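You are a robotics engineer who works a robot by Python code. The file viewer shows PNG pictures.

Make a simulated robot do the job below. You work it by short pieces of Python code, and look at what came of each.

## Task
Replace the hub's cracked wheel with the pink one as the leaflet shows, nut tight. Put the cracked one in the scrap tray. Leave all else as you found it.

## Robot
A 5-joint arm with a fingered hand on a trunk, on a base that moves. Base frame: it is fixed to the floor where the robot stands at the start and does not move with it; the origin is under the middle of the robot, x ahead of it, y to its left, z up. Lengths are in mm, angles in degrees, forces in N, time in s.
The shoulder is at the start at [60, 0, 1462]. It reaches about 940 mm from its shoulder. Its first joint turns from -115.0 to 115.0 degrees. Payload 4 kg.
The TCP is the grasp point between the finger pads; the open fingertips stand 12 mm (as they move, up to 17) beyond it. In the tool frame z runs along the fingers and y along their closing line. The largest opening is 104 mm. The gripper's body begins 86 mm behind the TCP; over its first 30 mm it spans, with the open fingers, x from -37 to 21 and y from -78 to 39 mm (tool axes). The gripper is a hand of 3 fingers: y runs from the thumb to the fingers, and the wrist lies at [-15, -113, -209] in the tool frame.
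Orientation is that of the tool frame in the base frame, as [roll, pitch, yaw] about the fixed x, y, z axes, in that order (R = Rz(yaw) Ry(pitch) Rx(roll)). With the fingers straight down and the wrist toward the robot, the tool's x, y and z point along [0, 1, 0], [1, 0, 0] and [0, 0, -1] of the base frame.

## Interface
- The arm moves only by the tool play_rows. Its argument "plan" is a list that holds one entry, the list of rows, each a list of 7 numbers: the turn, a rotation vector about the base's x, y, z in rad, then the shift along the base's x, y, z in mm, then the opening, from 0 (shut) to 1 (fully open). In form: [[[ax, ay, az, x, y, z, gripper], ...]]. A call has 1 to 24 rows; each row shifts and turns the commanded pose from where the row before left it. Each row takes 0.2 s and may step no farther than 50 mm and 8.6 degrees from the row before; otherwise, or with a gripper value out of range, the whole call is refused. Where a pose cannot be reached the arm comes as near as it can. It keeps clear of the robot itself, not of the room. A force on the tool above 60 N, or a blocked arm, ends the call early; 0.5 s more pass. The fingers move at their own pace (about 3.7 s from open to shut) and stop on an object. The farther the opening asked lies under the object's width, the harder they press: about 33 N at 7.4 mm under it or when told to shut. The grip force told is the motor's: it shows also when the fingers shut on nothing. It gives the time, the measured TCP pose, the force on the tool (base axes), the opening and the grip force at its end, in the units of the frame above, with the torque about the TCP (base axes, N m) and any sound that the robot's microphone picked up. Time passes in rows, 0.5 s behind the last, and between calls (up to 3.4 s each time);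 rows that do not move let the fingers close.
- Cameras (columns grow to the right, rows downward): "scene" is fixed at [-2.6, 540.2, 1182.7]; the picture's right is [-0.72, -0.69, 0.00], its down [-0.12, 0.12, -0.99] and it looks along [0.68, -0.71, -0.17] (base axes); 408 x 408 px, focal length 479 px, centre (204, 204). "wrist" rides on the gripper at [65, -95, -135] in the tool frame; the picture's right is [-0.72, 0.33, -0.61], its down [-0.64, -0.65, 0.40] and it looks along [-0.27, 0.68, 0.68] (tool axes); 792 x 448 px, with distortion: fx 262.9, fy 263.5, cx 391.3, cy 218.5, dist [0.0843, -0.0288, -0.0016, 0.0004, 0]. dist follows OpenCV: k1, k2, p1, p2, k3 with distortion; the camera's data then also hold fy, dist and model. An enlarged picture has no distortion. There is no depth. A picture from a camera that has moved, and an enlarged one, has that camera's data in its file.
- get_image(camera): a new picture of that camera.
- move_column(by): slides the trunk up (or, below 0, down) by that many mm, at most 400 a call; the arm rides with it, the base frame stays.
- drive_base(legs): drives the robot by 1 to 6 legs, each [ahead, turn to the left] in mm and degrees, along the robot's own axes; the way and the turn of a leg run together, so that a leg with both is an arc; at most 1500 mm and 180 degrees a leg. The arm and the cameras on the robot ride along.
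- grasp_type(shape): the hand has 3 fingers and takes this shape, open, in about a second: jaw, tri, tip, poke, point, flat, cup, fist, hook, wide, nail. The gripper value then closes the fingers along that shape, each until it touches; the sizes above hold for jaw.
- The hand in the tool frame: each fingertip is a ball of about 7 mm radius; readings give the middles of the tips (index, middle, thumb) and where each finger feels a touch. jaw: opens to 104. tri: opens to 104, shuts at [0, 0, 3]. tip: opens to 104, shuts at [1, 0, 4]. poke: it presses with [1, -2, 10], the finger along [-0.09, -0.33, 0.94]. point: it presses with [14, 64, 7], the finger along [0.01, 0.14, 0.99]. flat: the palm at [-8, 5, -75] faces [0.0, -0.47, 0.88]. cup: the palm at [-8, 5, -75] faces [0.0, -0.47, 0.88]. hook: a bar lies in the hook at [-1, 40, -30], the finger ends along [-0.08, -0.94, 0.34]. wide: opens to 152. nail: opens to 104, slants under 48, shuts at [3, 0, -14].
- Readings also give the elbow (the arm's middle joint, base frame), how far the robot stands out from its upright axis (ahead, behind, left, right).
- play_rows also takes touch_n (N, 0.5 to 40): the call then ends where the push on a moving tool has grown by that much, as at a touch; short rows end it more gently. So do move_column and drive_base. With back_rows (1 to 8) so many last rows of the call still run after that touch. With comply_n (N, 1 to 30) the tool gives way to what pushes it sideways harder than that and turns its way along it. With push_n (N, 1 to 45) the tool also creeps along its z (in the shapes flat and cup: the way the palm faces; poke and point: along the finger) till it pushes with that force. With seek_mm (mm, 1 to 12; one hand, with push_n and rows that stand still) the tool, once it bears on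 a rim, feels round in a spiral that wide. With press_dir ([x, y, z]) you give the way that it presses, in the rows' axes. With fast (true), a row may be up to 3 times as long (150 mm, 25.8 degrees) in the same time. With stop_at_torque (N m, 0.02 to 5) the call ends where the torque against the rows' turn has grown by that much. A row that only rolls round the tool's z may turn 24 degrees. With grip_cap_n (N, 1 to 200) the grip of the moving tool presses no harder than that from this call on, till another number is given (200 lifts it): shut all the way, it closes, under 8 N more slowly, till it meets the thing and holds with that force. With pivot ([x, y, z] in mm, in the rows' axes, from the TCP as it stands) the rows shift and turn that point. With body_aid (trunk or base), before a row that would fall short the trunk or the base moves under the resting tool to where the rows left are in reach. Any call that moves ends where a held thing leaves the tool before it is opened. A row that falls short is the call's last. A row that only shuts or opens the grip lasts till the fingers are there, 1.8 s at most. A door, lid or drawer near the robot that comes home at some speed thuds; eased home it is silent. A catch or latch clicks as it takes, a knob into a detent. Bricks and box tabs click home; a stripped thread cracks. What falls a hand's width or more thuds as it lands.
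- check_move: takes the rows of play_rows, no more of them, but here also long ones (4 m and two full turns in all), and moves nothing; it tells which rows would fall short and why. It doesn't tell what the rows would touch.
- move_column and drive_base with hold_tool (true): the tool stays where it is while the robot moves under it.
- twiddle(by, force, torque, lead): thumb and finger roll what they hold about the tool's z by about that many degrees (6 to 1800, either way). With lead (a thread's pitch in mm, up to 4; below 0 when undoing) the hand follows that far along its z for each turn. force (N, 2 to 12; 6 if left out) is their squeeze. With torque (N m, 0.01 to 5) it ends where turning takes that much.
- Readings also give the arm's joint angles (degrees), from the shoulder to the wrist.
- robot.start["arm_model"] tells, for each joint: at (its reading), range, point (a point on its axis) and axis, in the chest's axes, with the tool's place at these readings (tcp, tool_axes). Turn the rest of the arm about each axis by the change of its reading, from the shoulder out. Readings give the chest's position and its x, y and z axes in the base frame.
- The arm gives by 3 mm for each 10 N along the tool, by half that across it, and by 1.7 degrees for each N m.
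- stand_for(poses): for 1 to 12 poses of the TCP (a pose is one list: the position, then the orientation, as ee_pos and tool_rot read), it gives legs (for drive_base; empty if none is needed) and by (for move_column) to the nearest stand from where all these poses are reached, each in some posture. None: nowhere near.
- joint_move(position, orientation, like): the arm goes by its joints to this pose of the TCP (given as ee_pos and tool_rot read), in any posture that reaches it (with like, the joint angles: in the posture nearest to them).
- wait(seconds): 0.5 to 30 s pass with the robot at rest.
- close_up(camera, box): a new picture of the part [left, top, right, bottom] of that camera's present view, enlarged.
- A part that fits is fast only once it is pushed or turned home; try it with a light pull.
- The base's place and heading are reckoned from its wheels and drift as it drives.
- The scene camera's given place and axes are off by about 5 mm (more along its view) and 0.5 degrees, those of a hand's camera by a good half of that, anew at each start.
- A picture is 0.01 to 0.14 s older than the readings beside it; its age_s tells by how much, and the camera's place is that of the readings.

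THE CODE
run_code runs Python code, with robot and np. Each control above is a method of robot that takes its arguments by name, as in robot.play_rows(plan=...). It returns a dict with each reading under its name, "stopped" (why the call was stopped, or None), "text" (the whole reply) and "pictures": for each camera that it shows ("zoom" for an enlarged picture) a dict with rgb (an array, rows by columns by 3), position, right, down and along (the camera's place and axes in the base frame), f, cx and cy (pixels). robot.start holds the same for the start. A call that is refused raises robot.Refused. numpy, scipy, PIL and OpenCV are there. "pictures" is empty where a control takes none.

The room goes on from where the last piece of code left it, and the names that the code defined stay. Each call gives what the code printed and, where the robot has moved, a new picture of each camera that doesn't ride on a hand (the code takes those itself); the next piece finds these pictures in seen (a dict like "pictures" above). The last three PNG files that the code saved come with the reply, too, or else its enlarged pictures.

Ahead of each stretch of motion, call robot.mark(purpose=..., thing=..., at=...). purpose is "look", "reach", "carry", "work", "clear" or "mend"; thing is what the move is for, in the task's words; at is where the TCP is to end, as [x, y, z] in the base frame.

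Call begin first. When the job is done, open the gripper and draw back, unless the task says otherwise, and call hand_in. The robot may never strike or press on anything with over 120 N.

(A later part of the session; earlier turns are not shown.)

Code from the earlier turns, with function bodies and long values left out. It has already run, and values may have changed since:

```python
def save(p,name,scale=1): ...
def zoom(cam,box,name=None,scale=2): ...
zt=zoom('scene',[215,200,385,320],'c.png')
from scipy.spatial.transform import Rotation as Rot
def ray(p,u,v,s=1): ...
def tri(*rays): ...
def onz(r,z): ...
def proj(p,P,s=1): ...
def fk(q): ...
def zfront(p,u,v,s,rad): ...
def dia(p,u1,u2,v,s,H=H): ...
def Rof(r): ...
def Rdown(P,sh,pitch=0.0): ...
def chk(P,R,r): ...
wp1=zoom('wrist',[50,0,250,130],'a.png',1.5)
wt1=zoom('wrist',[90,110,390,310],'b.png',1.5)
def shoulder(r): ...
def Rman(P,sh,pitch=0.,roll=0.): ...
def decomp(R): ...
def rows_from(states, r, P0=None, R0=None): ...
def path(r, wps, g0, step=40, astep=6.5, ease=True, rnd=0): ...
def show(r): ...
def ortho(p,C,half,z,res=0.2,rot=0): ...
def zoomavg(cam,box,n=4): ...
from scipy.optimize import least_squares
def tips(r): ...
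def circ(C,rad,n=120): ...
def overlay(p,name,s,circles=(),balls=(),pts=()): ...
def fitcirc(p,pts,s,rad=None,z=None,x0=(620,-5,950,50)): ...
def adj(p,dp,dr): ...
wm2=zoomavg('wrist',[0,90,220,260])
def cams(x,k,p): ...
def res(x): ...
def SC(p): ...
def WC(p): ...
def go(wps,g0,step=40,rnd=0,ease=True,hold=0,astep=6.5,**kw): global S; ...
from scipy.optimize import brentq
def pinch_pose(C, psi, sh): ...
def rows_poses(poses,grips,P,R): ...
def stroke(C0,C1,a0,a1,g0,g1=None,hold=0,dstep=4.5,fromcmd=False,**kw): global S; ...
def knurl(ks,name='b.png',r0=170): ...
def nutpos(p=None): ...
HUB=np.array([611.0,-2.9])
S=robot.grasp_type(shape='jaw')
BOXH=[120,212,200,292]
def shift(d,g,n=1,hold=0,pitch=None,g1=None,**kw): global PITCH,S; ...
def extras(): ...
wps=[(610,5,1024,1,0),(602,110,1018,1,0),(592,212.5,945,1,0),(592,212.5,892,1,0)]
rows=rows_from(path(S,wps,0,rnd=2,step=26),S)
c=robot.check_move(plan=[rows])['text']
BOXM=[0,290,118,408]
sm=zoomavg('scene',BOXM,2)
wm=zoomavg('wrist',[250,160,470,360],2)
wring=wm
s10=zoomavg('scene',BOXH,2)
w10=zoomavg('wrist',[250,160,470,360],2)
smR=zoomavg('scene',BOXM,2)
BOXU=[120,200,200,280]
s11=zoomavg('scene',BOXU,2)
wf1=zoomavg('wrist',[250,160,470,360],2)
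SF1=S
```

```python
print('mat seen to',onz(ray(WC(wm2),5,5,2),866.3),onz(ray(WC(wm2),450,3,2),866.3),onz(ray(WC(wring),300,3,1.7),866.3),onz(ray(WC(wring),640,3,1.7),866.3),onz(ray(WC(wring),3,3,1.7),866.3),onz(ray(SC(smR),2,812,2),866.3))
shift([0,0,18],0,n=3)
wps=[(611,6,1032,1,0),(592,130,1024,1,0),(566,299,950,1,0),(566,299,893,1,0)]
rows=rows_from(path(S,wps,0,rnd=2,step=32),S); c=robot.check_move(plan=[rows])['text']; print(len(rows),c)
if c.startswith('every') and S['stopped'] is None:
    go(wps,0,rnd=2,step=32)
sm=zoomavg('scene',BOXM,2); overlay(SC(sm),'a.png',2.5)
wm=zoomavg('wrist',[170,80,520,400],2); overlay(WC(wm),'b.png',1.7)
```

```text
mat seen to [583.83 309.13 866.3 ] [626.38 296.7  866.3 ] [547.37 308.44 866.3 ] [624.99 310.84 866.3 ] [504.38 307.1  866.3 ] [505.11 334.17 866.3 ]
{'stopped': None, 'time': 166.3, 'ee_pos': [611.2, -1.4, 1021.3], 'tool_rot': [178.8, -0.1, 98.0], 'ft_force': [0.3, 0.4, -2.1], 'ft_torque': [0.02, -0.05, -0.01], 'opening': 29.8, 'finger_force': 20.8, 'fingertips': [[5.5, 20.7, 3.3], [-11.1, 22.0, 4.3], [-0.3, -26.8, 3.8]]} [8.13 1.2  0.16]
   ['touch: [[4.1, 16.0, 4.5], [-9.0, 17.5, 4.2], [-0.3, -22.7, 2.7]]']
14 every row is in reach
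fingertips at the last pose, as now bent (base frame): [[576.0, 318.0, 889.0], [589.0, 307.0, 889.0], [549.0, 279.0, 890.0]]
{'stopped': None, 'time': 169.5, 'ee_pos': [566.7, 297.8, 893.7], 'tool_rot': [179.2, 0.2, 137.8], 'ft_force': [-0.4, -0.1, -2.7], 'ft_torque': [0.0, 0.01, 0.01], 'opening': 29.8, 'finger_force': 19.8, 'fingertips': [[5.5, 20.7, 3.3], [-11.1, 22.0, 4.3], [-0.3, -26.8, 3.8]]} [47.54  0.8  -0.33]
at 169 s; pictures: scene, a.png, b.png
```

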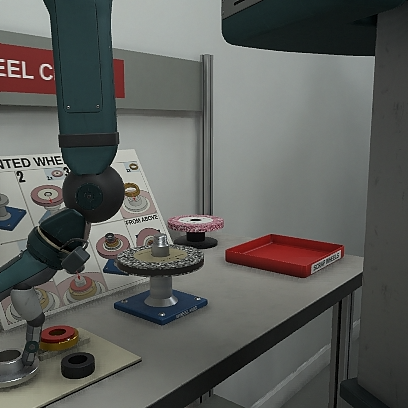

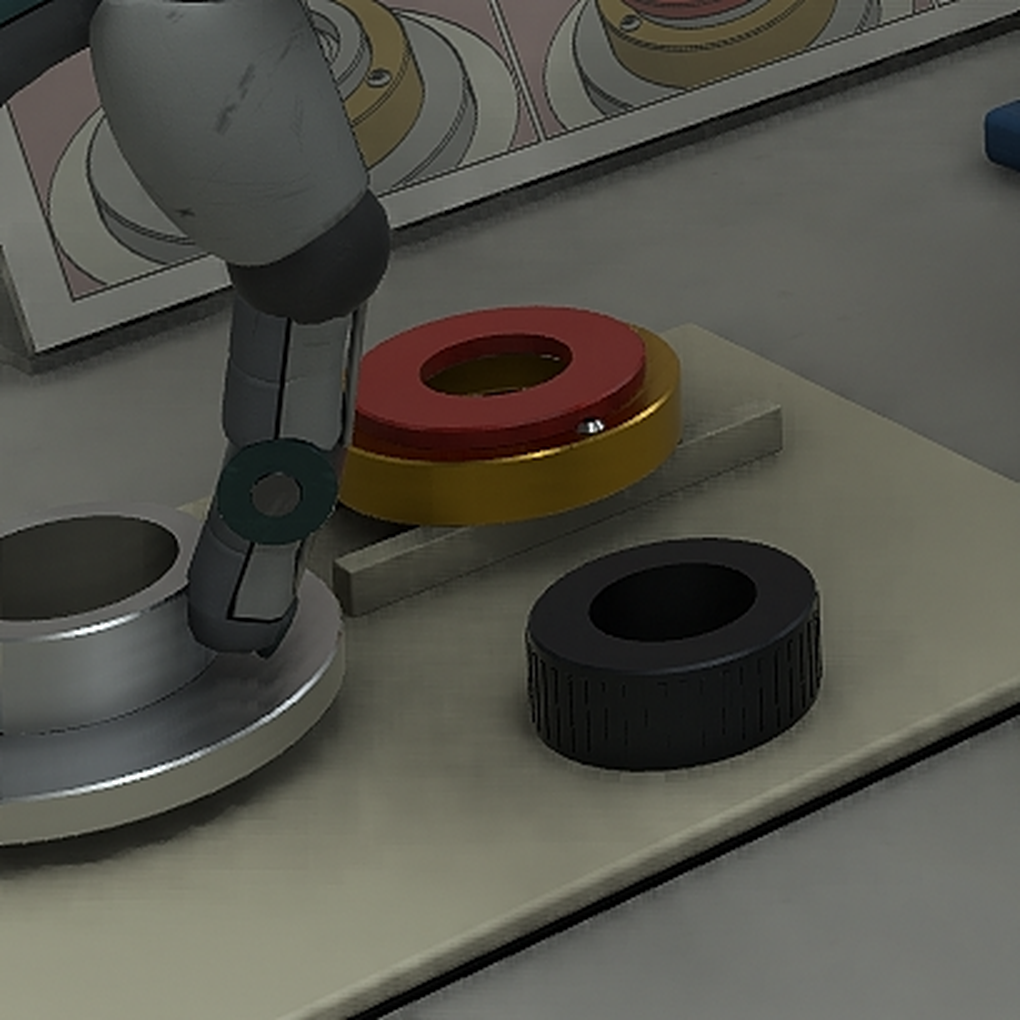

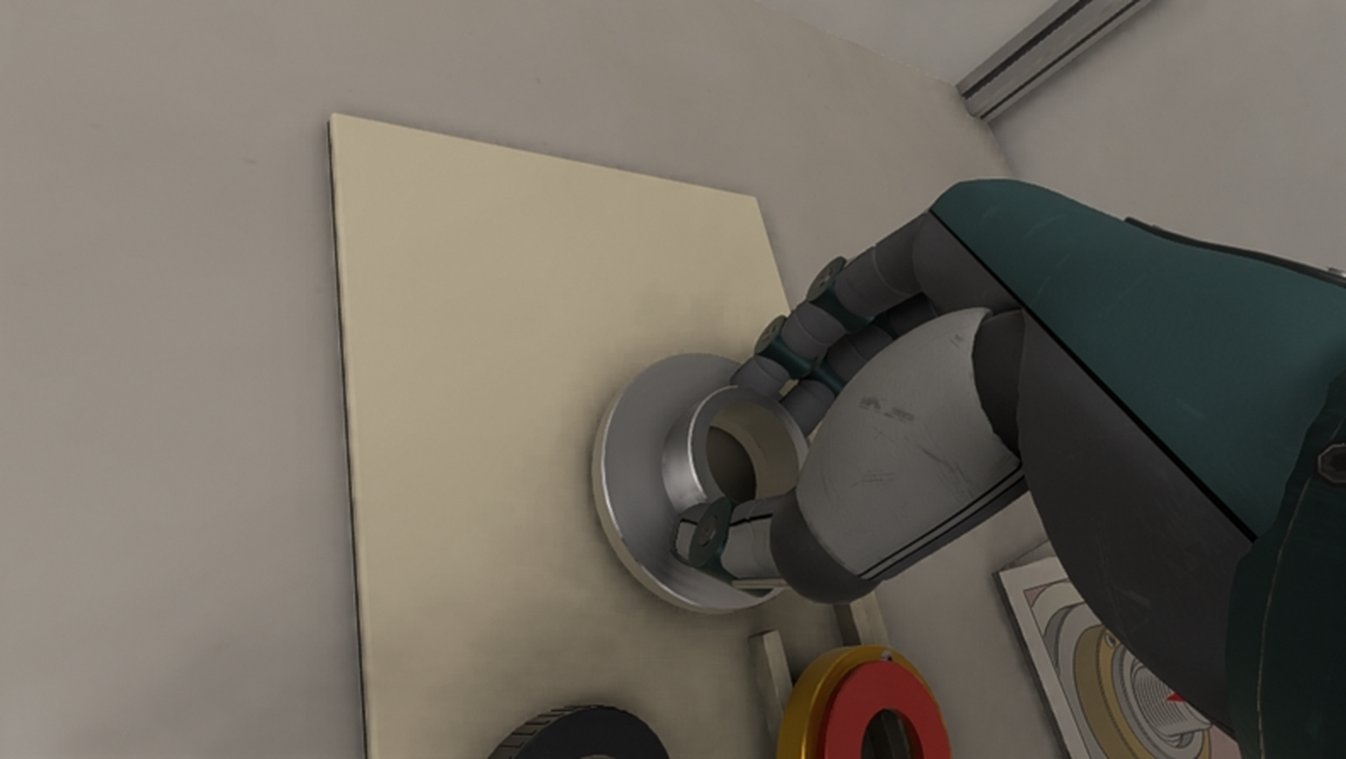

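```python
shift([0,0,-8],0,n=4,touch_n=3.5)
FL_MAT=np.array(S['ee_pos']); wflm=zoomavg('wrist',[250,160,470,360],2); SFM=S
if S['ft_force'][2]>-1.2 or S['ee_pos'][2]<887.5:
    robot.mark(purpose='clear',thing='flange',at=[566,298,940])
    shift([0,0,0],.56)
    robot.mark(purpose='reach',thing='cracked wheel',at=[611,-2,940])
    go([(566.5,298,950,1,.7),(582,165,1012,1,1)],.56,rnd=2,step=36)
    S=robot.grasp_type(shape='wide'); print(S['text'])
    sw=zoomavg('scene',[0,150,150,300],2); overlay(SC(sw),'a.png',2.5,balls=tips(S)); SW=S
    ww=zoomavg('wrist',[270,130,560,420],2); overlay(WC(ww),'b.png',1.7,balls=tips(S))
```

```text
{'stopped': "stopped in row 4: the force on the tool changed by as much as was asked; the commanded pose now lies on the row's line, as far along as the tool got", 'time': 171.1, 'ee_pos': [566.7, 299.2, 887.8], 'tool_rot': [179.3, 0.1, 137.8], 'ft_force': [-0.3, -0.5, -0.7], 'ft_torque': [-0.01, 0.03, -0.03], 'opening': 29.4, 'finger_force': 20.1, 'fingertips': [[5.5, 20.7, 3.3], [-11.1, 22.0, 4.3], [-0.1, -28.7, 2.8]]} [47.67  0.7  -0.16]
   ['touch: [[4.1, 16.8, 4.5], [-9.3, 16.7, 4.3], [-1.3, -23.0, 3.3]]', "stopped in row 4: the force on the tool changed by as much as was asked; the commanded pose now lies on the row's line, as far along as the tool got"]
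{'stopped': None, 'time': 172.2, 'ee_pos': [566.4, 296.9, 886.2], 'tool_rot': [179.3, 0.2, 137.8], 'ft_force': [0.2, 0.0, 0.5], 'ft_torque': [-0.01, 0.04, -0.01], 'opening': 58.7, 'finger_force': 0.1, 'fingertips': [[6.0, 37.0, 4.1], [-10.7, 35.7, 4.4], [-0.9, -38.2, 3.8]]} [47.54  0.7  -0.33]
   ['mean force: [0.21, 0.25, -0.26]']
{'stopped': None, 'time': 174.4, 'ee_pos': [581.2, 167.6, 1011.4], 'tool_rot': [178.9, -0.2, 123.1], 'ft_force': [0.0, 0.6, 0.2], 'ft_torque': [0.03, 0.0, -0.01], 'opening': 98.9, 'finger_force': 0.1, 'fingertips': [[7.1, 59.0, 3.6], [-11.6, 59.7, 3.2], [0.1, -59.8, 1.4]]} [33.36  1.1   0.32]
time: 175.3
ee_pos: [581.7, 167.6, 1011.5]
tool_rot: [178.9, -0.1, 123.1]
ft_force: [-0.1, 0.7, -0.9]
ft_torque: [0.01, -0.03, 0.0]
opening: 149.8
finger_force: 0.1
shape: wide
fingertips: [[6.9, 83.1, -12.6], [-11.7, 81.0, -10.7], [1.4, -82.5, -14.0]]
joint angles: [-58.1, 64.6, 0.0, 126.9, 0.0, -49.7, 0.1]
elbow: [522.4, 107.7, 1573.8]
trunk travel left (down, up): [-975.0, 15.0]
robot x, y, heading: [198.9, -44.1, -24.4]
stands out: [329.0, 286.0, 437.0, 326.0]
chest position: [197.0, -43.6, 1462.4]
chest axes: [[0.9079, -0.4192, 0.0], [0.4192, 0.9079, -0.0002], [0.0001, 0.0002, 1.0]]
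at 175 s; pictures: scene, a.png, b.png
```

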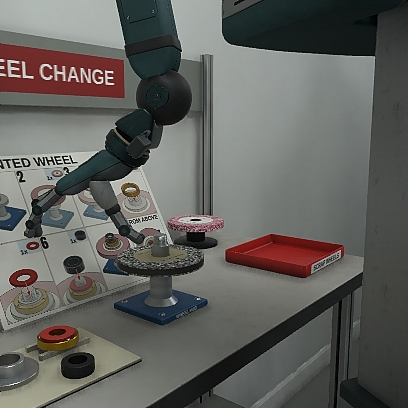

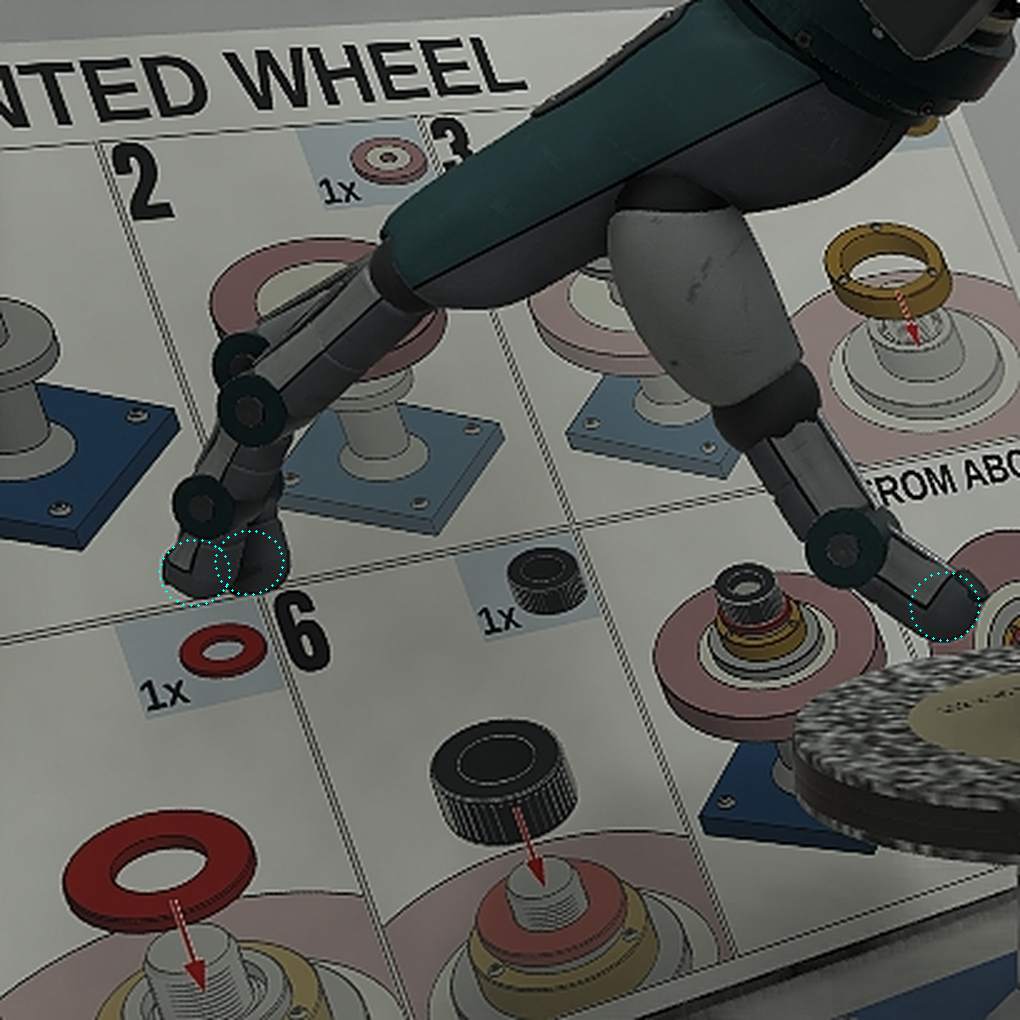

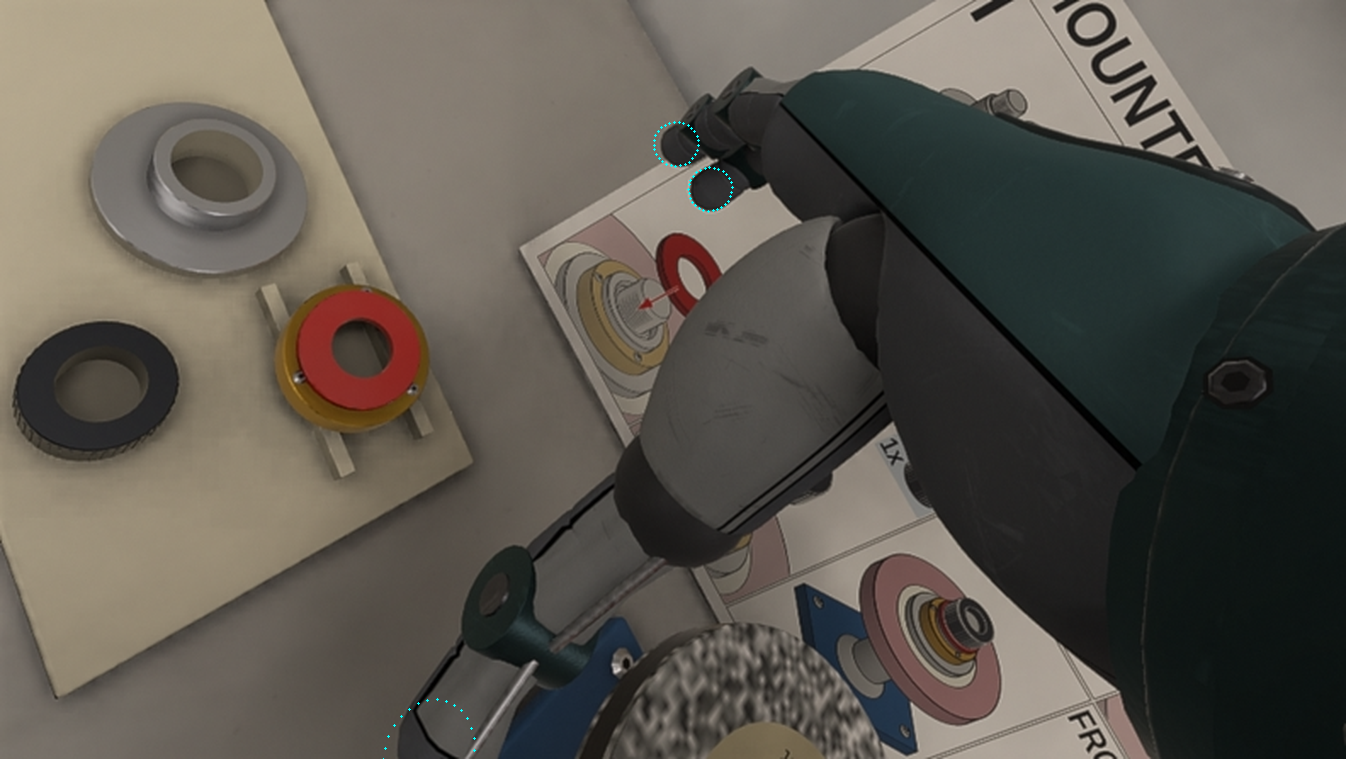

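```python
def intool(p,r,u,v,s,xp):
    o,d=ray(p,u,v,s); Ri=Rof(r).inv(); o=Ri.apply(o-r['ee_pos']); d=Ri.apply(d); return o+d*(xp-o[0])/d[0]
c=SC(sw)
for n,u,v,xp in [('thumb IP',843,548,10),('thumb tip',945,606,0),('thumb MCP',768,405,0),('idx DIP',198,507,15),('idx PIP',250,410,16),('idx MCP',397,280,12),('back1',385,215,0),('back2',520,115,0),('back3',685,0,0)]:
    print(n,intool(c,SW,u,v,2.5,xp))
c=SC(s11)
for n,u,v,xp in [('thumb IP',657,298,10),('idx DIP',263,297,14),('idx PIP',215,117,16)]:
    print('collar grip',n,intool(c,SF1,u,v,2.5,xp))
# pink wheel
zp2=zoomavg('scene',[160,195,230,265]); c=SC(zp2)
rl=ray(c,88,320,2); rr_=ray(c,745,320,2)
a1=np.arctan2(rl[1][1],rl[1][0]); a2=np.arctan2(rr_[1][1],rr_[1][0]); D=76/np.sin(abs(a1-a2)/2); PK=rl[0][:2]+D*np.array([np.cos((a1+a2)/2),np.sin((a1+a2)/2)]); print('pink by width',PK)
for H in (PK,np.array([892.2,-376.6])):
    dirn=(rl[0][:2]-H)/np.linalg.norm(rl[0][:2]-H)
    print('top',zfront(c,417,363,2,76),'bot',zfront(c,417,433,2,76),'post dia',dia(c,306,527,480,2,H),'base r',dia(c,417,672,560,2,H),'base top',zfront(c,440,602,2,59),'base bot',zfront(c,450,635,2,59))
pk_pts=[(250,17),(330,27),(440,66),(560,124),(680,196),(790,277),(870,353),(912,420),(880,450),(800,438),(700,398),(580,338),(465,270),(350,190),(270,120),(220,55)]
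print(fitcirc(WC(wp1),pk_pts,1.5,rad=76,x0=(890,-377,922,76)))
print('tray top corners',[tri(ray(SC(zt),*a,2),ray(WC(wt1),*b,1.5)) for a,b in (((428,435),(568,563)),((52,360),(215,91)),((270,284),(690,165)),((619,337),(931,441)))])
print('tray bottom',tri(ray(SC(zt),428,493,2),ray(WC(wt1),525,618,1.5)))
overlay(c,'a.png',2)
```

```text
thumb IP [ 10.   -63.66 -27.2 ]
thumb tip [  0.   -82.05 -13.77]
thumb MCP [  0.   -44.09 -54.19]
idx DIP [ 15.    76.8  -29.02]
idx PIP [ 16.    63.41 -50.61]
idx MCP [ 12.    31.5  -78.76]
back1 [  0.    39.93 -90.54]
back2 [   0.      9.05 -112.56]
back3 [   0.    -27.57 -137.23]
collar grip thumb IP [ 10.   -35.48 -16.47]
collar grip idx DIP [14.   30.93 -7.95]
collar grip idx PIP [ 16.    37.72 -32.56]
pink by width [ 884.39 -368.39]
top 927.0 bot 911.4 post dia 51.5 base r 59.5 base top 868.9 base bot 861.3
top 924.6 bot 908.8 post dia 51.9 base r 60.0 base top 865.9 base bot 858.3
(array([ 882.31, -371.83,  929.72]), np.float64(1.4197918200591337))
tray top corners [(array([ 512.93, -318.2 ,  887.65]), [0.8, 0.8]), (array([ 717.06, -299.89,  888.05]), [0.0, 0.0]), (array([ 740.41, -515.02,  886.52]), [0.4, 0.4]), (array([ 529.83, -526.12,  890.63]), [1.3, 1.3])]
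tray bottom (array([ 512.4 , -318.28,  861.24]), [0.5, 0.5])
at 175 s; pictures: a.png
```

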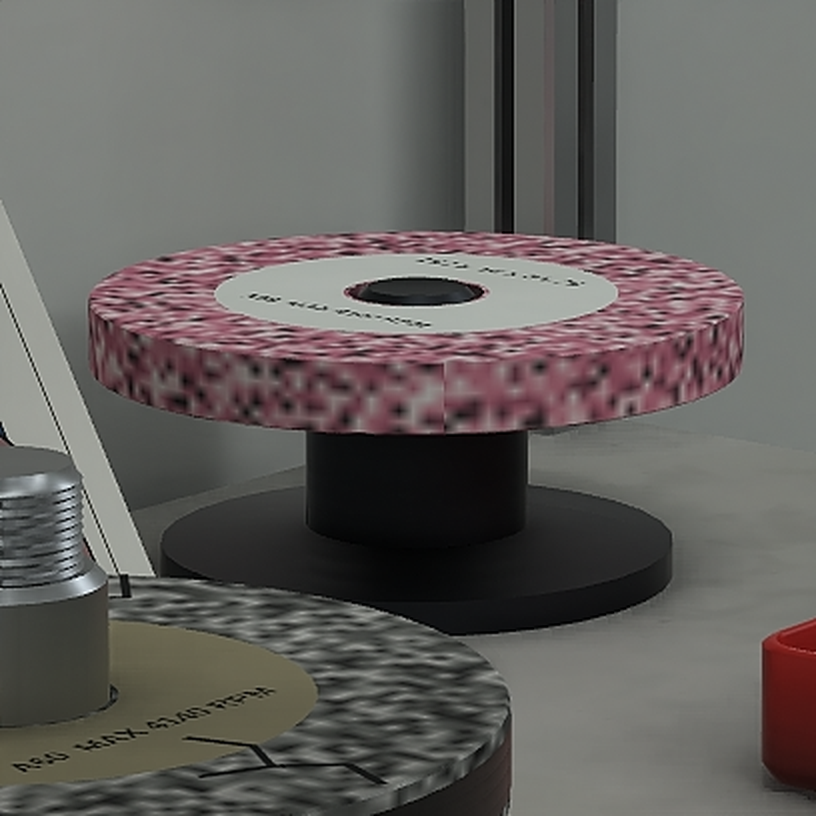

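```python
sh=shoulder(S)
for ro in (171.5,-171.5):
    R=Rman([560,-10,948],sh,16,ro); print(ro,R.as_matrix().T.round(3).tolist())
ROLL=171.5 if Rman([560,-10,948],sh,16,171.5).apply([1,0,0])[2]>0 else -171.5
P0lev=brentq(lambda p:Rman([560,-10,948],sh,p,ROLL).apply([0,0,1])[2],0,30); print(ROLL,P0lev)
def path2(K,step=40,astep=6.5,ease=True,rnd=0):
    K=np.array(K,float)
    for _ in range(rnd):
        N=[K[0]]
        for i in range(len(K)-1):
            if i>0: N.append(.75*K[i]+.25*K[i+1])
            if i<len(K)-2: N.append(.25*K[i]+.75*K[i+1])
        N.append(K[-1]); K=np.array(N)
    K=np.vstack([np.linspace(K[i],K[i+1],6)[:-1] for i in range(len(K)-1)]+[K[-1:]])
    sh=shoulder(S); Rs=[Rman(k[:3],sh,k[3],k[4]) for k in K]
    c=[max(np.linalg.norm(K[i+1,:3]-K[i,:3])/step,np.degrees((Rs[i+1]*Rs[i].inv()).magnitude())/astep,1e-6) for i in range(len(K)-1)]
    s=np.r_[0,np.cumsum(c)]; n=int(np.ceil(s[-1]))+(2 if ease else 0)
    v=np.ones(n)
    if ease and n>=4: v[0]=v[-1]=.35; v[1]=v[-2]=.75
    t=np.cumsum(v)/v.sum()*s[-1]
    return np.array([np.interp(t,s,K[:,j]) for j in range(6)]).T
def state(g):
    _,p,ro=decomp(Rof(S)); return [*S['ee_pos'],p,ro,g]
def edge_tcp(C,along,left=0.,e=0.):
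    # TCP such that the wheel centre C lies 'along' ahead of it and the hand is 'left' of the centre line
    P=np.array(C,float)
    for _ in range(20):
        z=Rman(P,shoulder(S),P0lev+e,ROLL).apply([0,0,1]); z[2]=0; z/=np.linalg.norm(z)
        P=np.array(C)-along*z+left*np.array([-z[1],z[0],0])
    return P
def ikq(P,R):
    o=least_squares(lambda q:np.r_[(lambda F:np.r_[F[0]-Pc,100*(Rot.from_matrix(F[1])*Rc.inv()).as_rotvec()])(fk([q[0],q[1],0,q[2],0,q[3],q[4]]))],[0,80,120,-60,decomp(R)[2]]) if ((Cc:=Rot.from_matrix(np.array(S['chest axes']).T)) is not None and (Pc:=Cc.inv().apply(np.array(P)-S['chest position'])) is not None and (Rc:=Cc.inv()*R) is not None) else None
    return o.x
CW=np.array([611.0,-2.9,948.2])
G=edge_tcp(CW,51.5); print(G,ikq(G,Rman(G,sh,P0lev,ROLL)))
PRE=edge_tcp(CW,48,85); print(PRE,np.linalg.norm(PRE[:2]-sh[:2]),np.linalg.norm(G[:2]-sh[:2]))
st=path2([state(1),[535,125,995,14,ROLL*.85,.55],[*PRE,P0lev,ROLL,.5]],astep=12,rnd=2); print(st)
rows=rows_from(st,S); print(robot.check_move(plan=[rows])['text'])
for extra in ([[*G,P0lev,ROLL,.5]],[[*G,P0lev,ROLL,.5],[*G,P0lev+20,ROLL,.5],[*(G+[0,0,70]),P0lev+20,ROLL,.5]],[[*G,P0lev,ROLL,.5],[*(G+[0,0,70]),P0lev,ROLL,.5]]):
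    s2_=np.vstack([st,path2([st[-1]]+extra,ease=False,astep=12,step=45)]); print(len(s2_),robot.check_move(plan=[rows_from(s2_[:24],S)])['text'])
```

```text
171.5 [[0.302, -0.946, 0.118], [0.031, -0.114, -0.993], [0.953, 0.303, -0.005]]
-171.5 [[0.161, -0.98, -0.118], [-0.024, 0.116, -0.993], [0.987, 0.162, -0.005]]
171.5 16.30307488296282
[561.57 -17.34 948.2 ] [-36.   104.28 119.09 -96.69 171.52]
[527.15  47.08 948.2 ] 299.0199030275853 314.3248425456135
[[ 580.48  166.48 1011.07    1.44    3.98    0.99]
 [ 577.85  164.09 1010.14    2.16   12.16    0.96]
 [ 574.33  160.88 1008.9     3.14   23.15    0.93]
 [ 570.78  157.64 1007.64    4.12   34.2     0.89]
 [ 567.18  154.36 1006.37    5.11   45.42    0.86]
 [ 563.54  151.04 1005.08    6.12   56.78    0.83]
 [ 559.86  147.67 1003.78    7.13   68.27    0.79]
 [ 556.11  144.26 1002.46    8.17   79.94    0.75]
 [ 552.36  139.72 1000.44    9.21   91.67    0.72]
 [ 548.56  134.87  998.24   10.26  103.55    0.68]
 [ 544.71  129.96  996.01   11.33  115.57    0.64]
 [ 540.9   122.9   992.43   12.38  127.5     0.61]
 [ 537.11  114.52  988.03   13.44  139.41    0.57]
 [ 533.55   99.89  979.69   14.45  150.73    0.54]
 [ 530.3    78.33  966.97   15.38  161.18    0.52]
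 [ 528.14   56.94  954.13   16.01  168.24    0.51]
 [ 527.15   47.08  948.2    16.3   171.5     0.5 ]]
every row is in reach
fingertips at the last pose, as now bent (base frame): [[524.0, 25.0, 869.0], [517.0, 41.0, 868.0], [510.0, 47.0, 1032.0]]
19 every row is in reach
fingertips at the last pose, as now bent (base frame): [[553.0, -38.0, 869.0], [551.0, -21.0, 868.0], [545.0, -13.0, 1032.0]]
22 would fall short: row 20, 21, 22 (row 20: the arm would meet the robot's body; short by 0.0 mm and 4.0 degrees; no clear posture reaches the last pose from here; with body_aid the robot looks for a place from which the rows are in reach)
fingertips at the last pose, as now bent (base frame): [[581.0, -32.0, 939.0], [579.0, -15.0, 939.0], [519.0, -19.0, 1092.0]]
21 every row is in reach
fingertips at the last pose, as now bent (base frame): [[553.0, -37.0, 939.0], [551.0, -21.0, 938.0], [546.0, -13.0, 1102.0]]
at 175 s; pictures: scene
```

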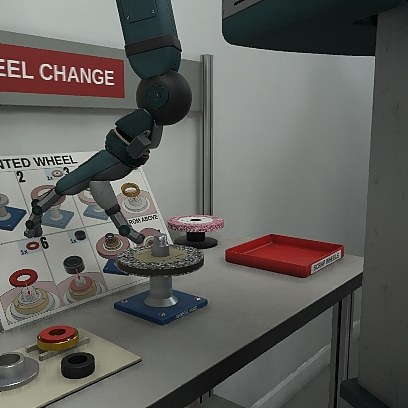

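```python
def go2(wps,g0,step=40,astep=6.5,rnd=0,ease=True,hold=0,check=True,**kw):
    global S
    st=path2([state(g0)]+[list(w_) for w_ in wps],step=step,astep=astep,rnd=rnd,ease=ease); rows=rows_from(st,S)
    rows+=[[0,0,0,0,0,0,rows[-1][6]]]*hold
    if check:
        c=robot.check_move(plan=[rows])['text']
        if not c.startswith('every'): raise RuntimeError(c)
    S=robot.play_rows(plan=[rows],**kw); show(S); extras(); return S
robot.mark(purpose='reach',thing='cracked wheel',at=[float(v) for v in G])
S=robot.grasp_type(shape='jaw')
NEAR=edge_tcp(CW,52,22)
go2([[535,128,995,14,ROLL*.85,.55],[*edge_tcp(CW,48,100),P0lev,ROLL,.5],[*edge_tcp(CW,50,70),P0lev,ROLL,.47],[*NEAR,P0lev,ROLL,.42]],1,astep=11,step=32,rnd=2,fast=True)
print(tips(S))
BOXE=[105,195,235,325]
se=zoomavg('scene',BOXE,2); overlay(SC(se),'a.png',2.5,balls=tips(S))
we=zoomavg('wrist',[200,110,520,400],2); overlay(WC(we),'b.png',1.7,balls=tips(S),circles=[((*HUB,956),76),((*HUB,940),76),((*HUB,994),10)])
```

```text
{'stopped': None, 'time': 182.7, 'ee_pos': [555.0, -1.9, 949.7], 'tool_rot': [-89.9, -7.0, -70.5], 'ft_force': [-0.7, 0.6, 0.6], 'ft_torque': [0.02, 0.04, 0.02], 'opening': 44.0, 'finger_force': 0.0, 'fingertips': [[6.6, 28.6, 4.0], [-10.8, 28.9, 3.7], [0.0, -28.9, 2.6]]} [ 14.27  16.42 171.26]
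   []
[[562.17 -10.01 922.12]
 [556.13   6.14 919.71]
 [556.23   2.27 978.39]]
at 183 s; pictures: scene, a.png, b.png
```

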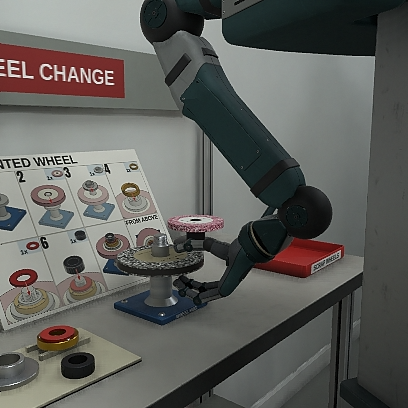

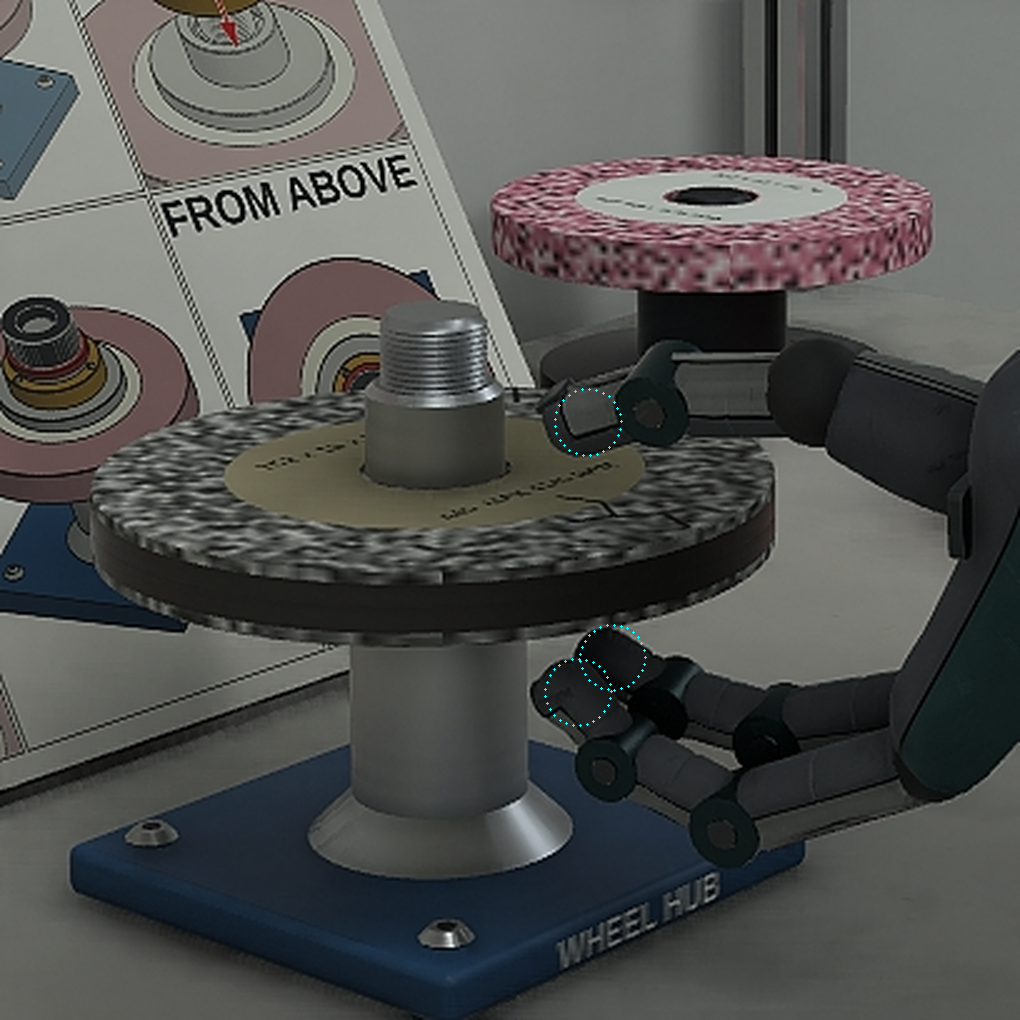

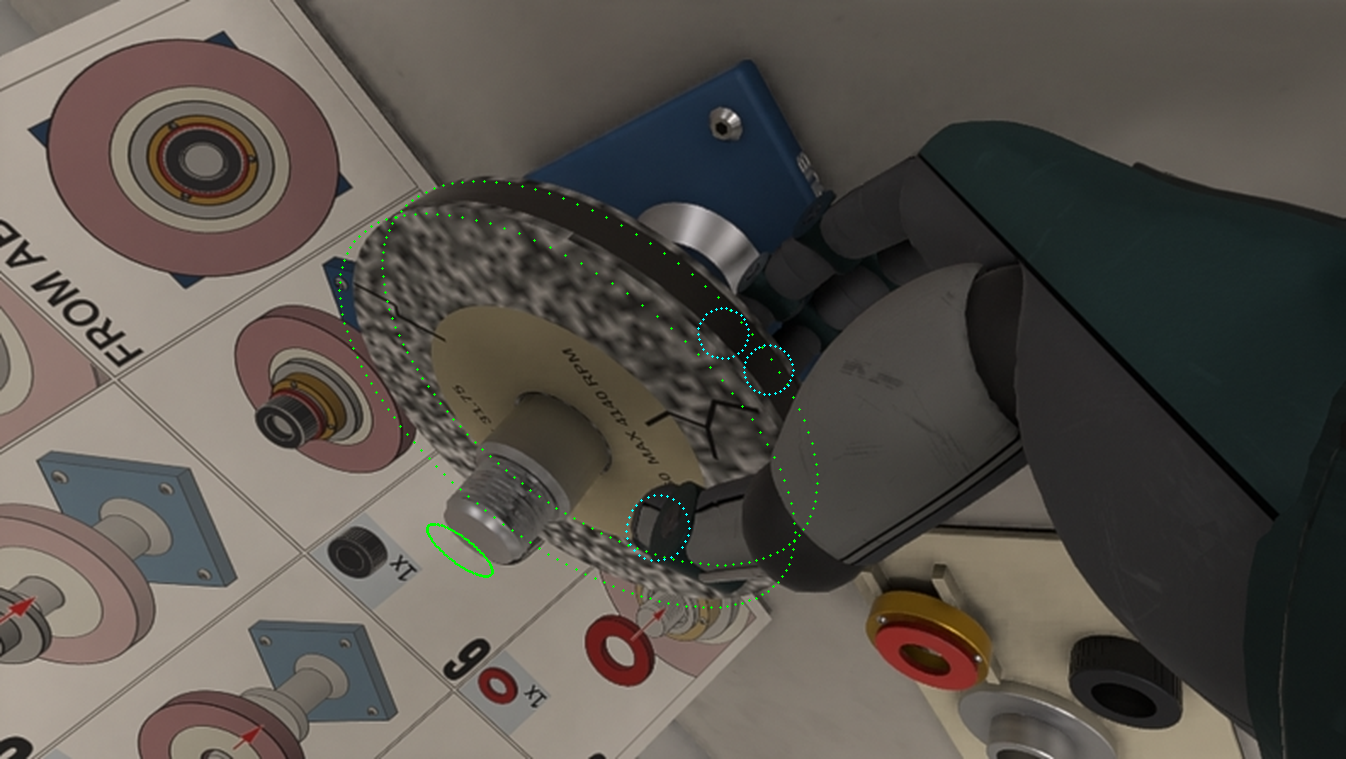

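```python
EL=0.0
def mv(d=(0,0,0),g=0,de=0.,n=1,hold=0,g1=None,piv=None,**kw):
    # shift of the TCP (or of the tool point piv) by d, pitching up by de, at the present roll
    global S,EL
    sh=shoulder(S); P=np.array(S['ee_pos'],float); d=np.array(d,float); _,p0,ro=decomp(Rof(S)); R0_=Rman(P,sh,p0,ro); ps=[]
    for i in range(n):
        u=(i+1)/n; Q=P+d*u
        if piv is not None:
            T=P+R0_.apply(piv)+d*u
            for _ in range(25): Q=T-Rman(Q,sh,p0+de*u,ro).apply(piv)
        ps.append((Q,Rman(Q,sh,p0+de*u,ro)))
    rows=rows_poses(ps,[g]*n,P,R0_)+[[0,0,0,0,0,0,g if g1 is None else g1]]*hold
    S=robot.play_rows(plan=[rows],**kw); show(S); extras(); return S
S_we=S
G=edge_tcp(CW,52.5)
mv(G-np.array(S['ee_pos']),.26,n=3,touch_n=4)
mv(g=0,hold=2,grip_cap_n=200)
print(tips(S))
se=zoomavg('scene',BOXE,2); overlay(SC(se),'a.png',2.5,balls=tips(S))
BOXW=[230,140,470,360]
we1=zoomavg('wrist',BOXW,2); overlay(WC(we1),'b.png',1.7,balls=tips(S),circles=[((*HUB,956),76),((*HUB,940),76),((*HUB,994),10)]); S_we1=S
```

```text
{'stopped': None, 'time': 183.9, 'ee_pos': [562.3, -18.0, 947.8], 'tool_rot': [-89.9, -7.3, -73.4], 'ft_force': [-0.1, 0.6, -0.5], 'ft_torque': [0.01, 0.02, 0.01], 'opening': 27.8, 'finger_force': 0.1, 'fingertips': [[5.9, 18.3, 4.2], [-10.8, 20.0, 3.3], [-0.1, -20.5, 1.6]]} [ 11.15  16.45 170.89]
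   []
{'stopped': None, 'time': 185.6, 'ee_pos': [562.1, -17.5, 947.7], 'tool_rot': [-89.9, -7.1, -73.4], 'ft_force': [0.5, -1.1, 0.5], 'ft_torque': [-0.02, 0.04, 0.01], 'opening': 10.8, 'finger_force': 32.9, 'fingertips': [[5.5, 12.6, 3.6], [-10.4, 11.0, 3.7], [1.8, -12.5, 2.3]]} [ 11.3   16.43 171.14]
   ['mean force: [-0.46, 0.0, 0.03]', 'touch: [[5.9, 9.1, 3.8], [-9.0, 7.3, 3.4], [0.9, -8.2, 2.1]]']
[[567.57 -23.19 935.88]
 [563.1   -7.85 935.51]
 [564.35 -17.08 960.33]]
at 186 s; pictures: scene, a.png, b.png
```

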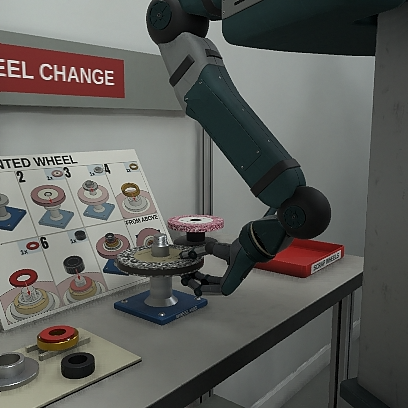

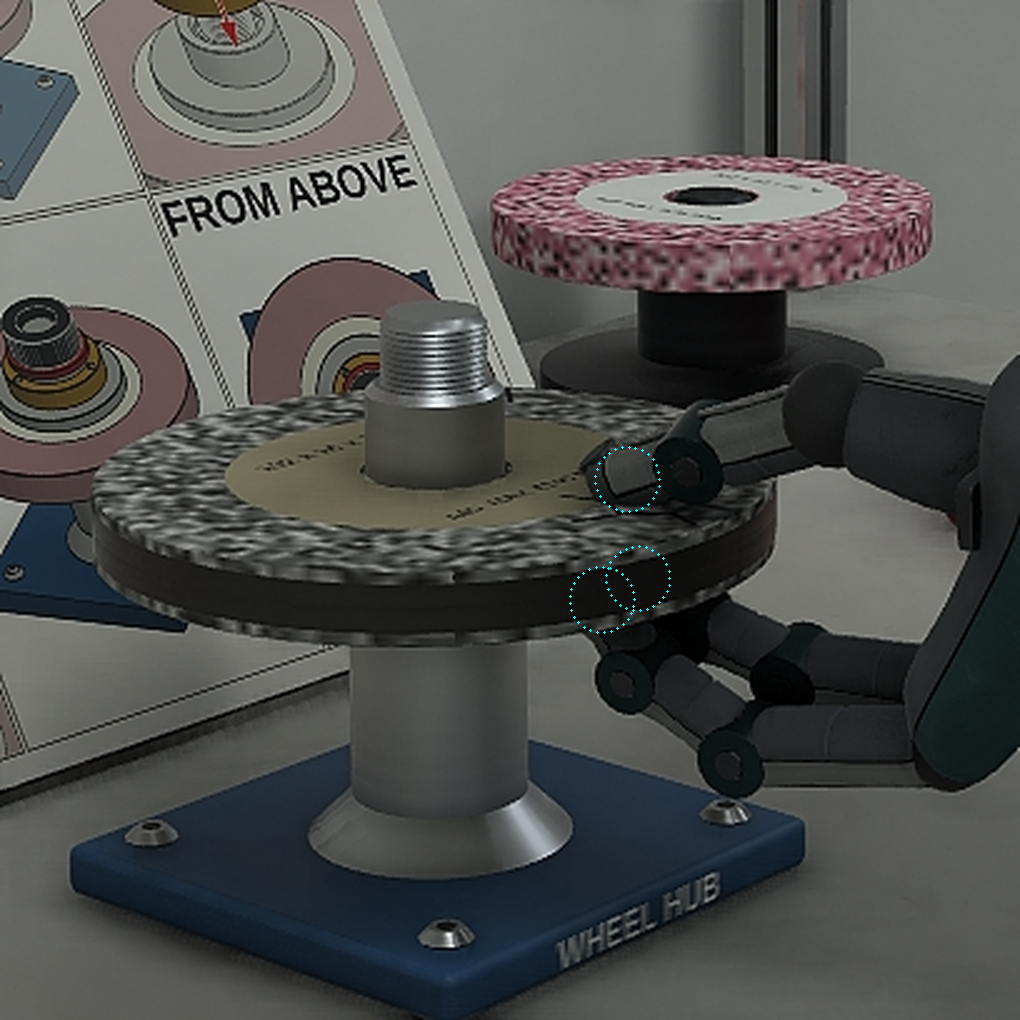

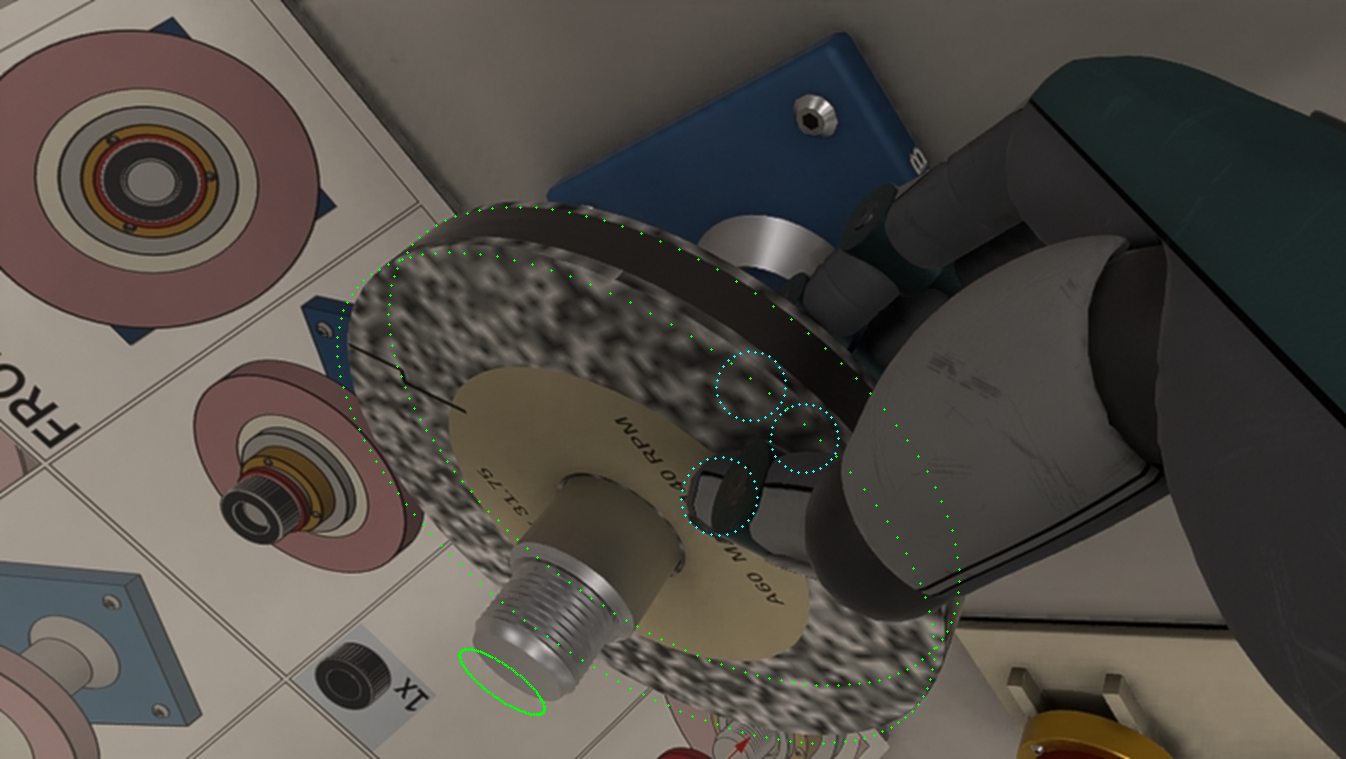

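```python
PV=np.array([0,0,3.])
def wrench(dc=52.):
    R=Rof(S); z=R.apply([0,0,1]); el=np.degrees(np.arcsin(z[2])); z[2]=0; z/=np.linalg.norm(z); l=np.array([-z[1],z[0],0])
    F=np.array(S.get('mean force') or S['ft_force']); T=np.array(S['ft_torque']); Tc=T-np.cross(z*dc/1000,F)
    print('   elev %.1f  F(fwd,left,up)'%el,np.array([F@z,F@l,F[2]]),' T tcp',np.array([T@z,T@l,T[2]]),' T centre',np.array([Tc@z,Tc@l,Tc[2]]))
    return np.array([F@z,F@l,F[2]]),np.array([Tc@z,Tc@l,Tc[2]])
robot.mark(purpose='carry',thing='cracked wheel',at=[590,-385,900])
mv([0,0,2],de=4,n=3,piv=PV,hold=2); wrench()
mv([0,0,2],de=3,n=3,piv=PV,hold=2); wrench()
se=zoomavg('scene',BOXE,2); overlay(SC(se),'a.png',2.5,circles=[((*HUB,956),76)])
we2=zoomavg('wrist',BOXW,2); overlay(WC(we2),'b.png',1.7)
```

```text
{'stopped': None, 'time': 187.3, 'ee_pos': [562.1, -16.0, 949.8], 'tool_rot': [-86.3, -7.3, -73.8], 'ft_force': [1.2, -1.2, 0.6], 'ft_torque': [-0.05, 0.22, -0.02], 'opening': 10.0, 'finger_force': 33.0, 'fingertips': [[4.5, 13.0, 3.3], [-10.4, 11.0, 3.7], [1.4, -12.6, 2.4]]} [ 11.43  20.   171.28]
   ['mean force: [0.29, -0.56, 0.06]', 'touch: [[6.1, 9.2, 3.9], [-10.2, 7.4, 4.7], [0.1, -8.9, 2.0]]']
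   elev 3.7  F(fwd,left,up) [ 0.12 -0.62  0.06]  T tcp [ 0.02  0.23 -0.02]  T centre [0.02 0.23 0.01]
{'stopped': None, 'time': 188.3, 'ee_pos': [561.4, -15.6, 951.7], 'tool_rot': [-83.5, -7.5, -74.4], 'ft_force': [0.1, -1.0, -8.7], 'ft_torque': [-0.03, 0.35, -0.03], 'opening': 9.9, 'finger_force': 33.7, 'fingertips': [[4.5, 13.0, 3.3], [-10.4, 11.0, 3.7], [1.4, -12.6, 2.4]]} [ 11.2   22.79 171.31]
   ['mean force: [0.36, -0.46, -8.49]', 'touch: [[5.3, 9.9, 3.7], [-8.6, 7.8, 4.9], [0.6, -9.0, 2.2]]']
   elev 6.4  F(fwd,left,up) [ 0.21 -0.54 -8.49]  T tcp [ 0.07  0.34 -0.03]  T centre [ 0.07 -0.1  -0.  ]
at 188 s; pictures: scene, a.png, b.png
```

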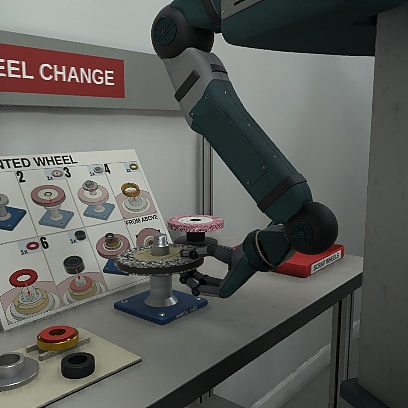

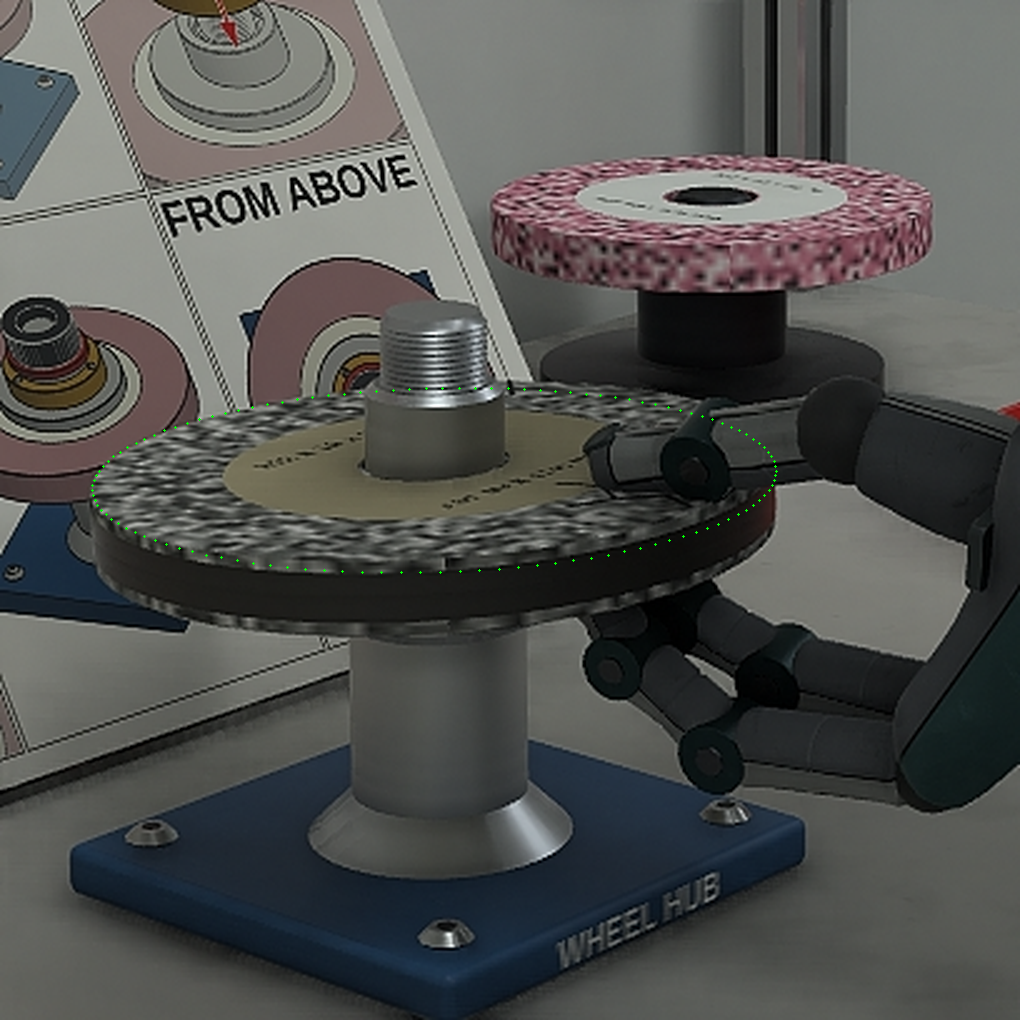

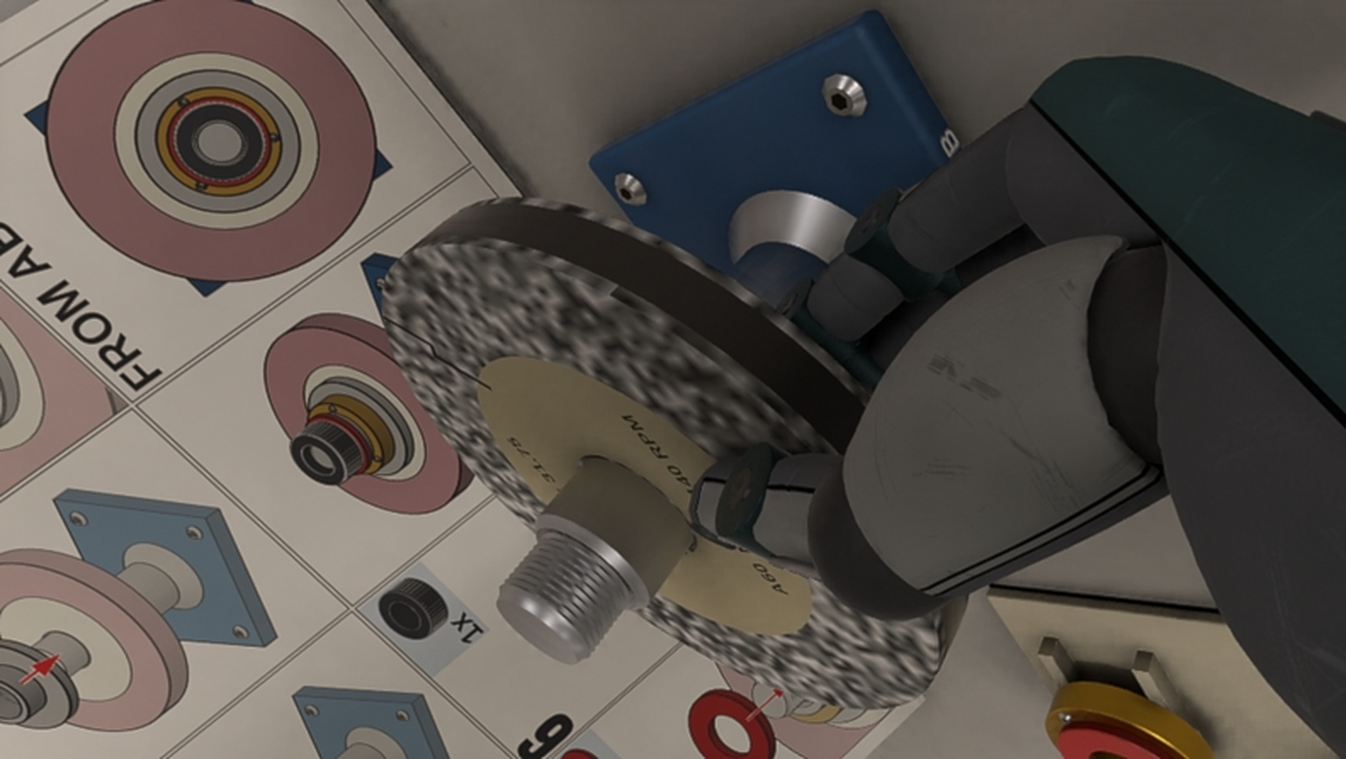

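```python
mv([0,0,2],de=2,n=2,piv=PV,hold=3); wrench()
se=zoomavg('scene',BOXE,2); overlay(SC(se),'a.png',2.5,circles=[((*HUB,960),76)])
we3=zoomavg('wrist',BOXW,2); overlay(WC(we3),'b.png',1.7)
```

```text
{'stopped': None, 'time': 189.4, 'ee_pos': [561.6, -17.0, 953.0], 'tool_rot': [-81.7, -7.7, -74.5], 'ft_force': [1.2, -1.6, -6.0], 'ft_torque': [-0.11, 0.31, -0.05], 'opening': 10.0, 'finger_force': 32.9, 'fingertips': [[5.4, 12.0, 3.7], [-10.4, 11.0, 3.7], [0.8, -13.3, 3.2]]} [ 11.3   24.58 171.23]
   ['mean force: [1.15, -1.33, -6.7]', 'touch: [[5.9, 9.6, 4.3], [-8.7, 6.5, 3.9], [0.7, -9.1, 1.8]]']
   elev 8.2  F(fwd,left,up) [ 0.72 -1.6  -6.7 ]  T tcp [-0.02  0.33 -0.05]  T centre [-0.02 -0.02  0.03]
at 189 s; pictures: scene, a.png, b.png
```

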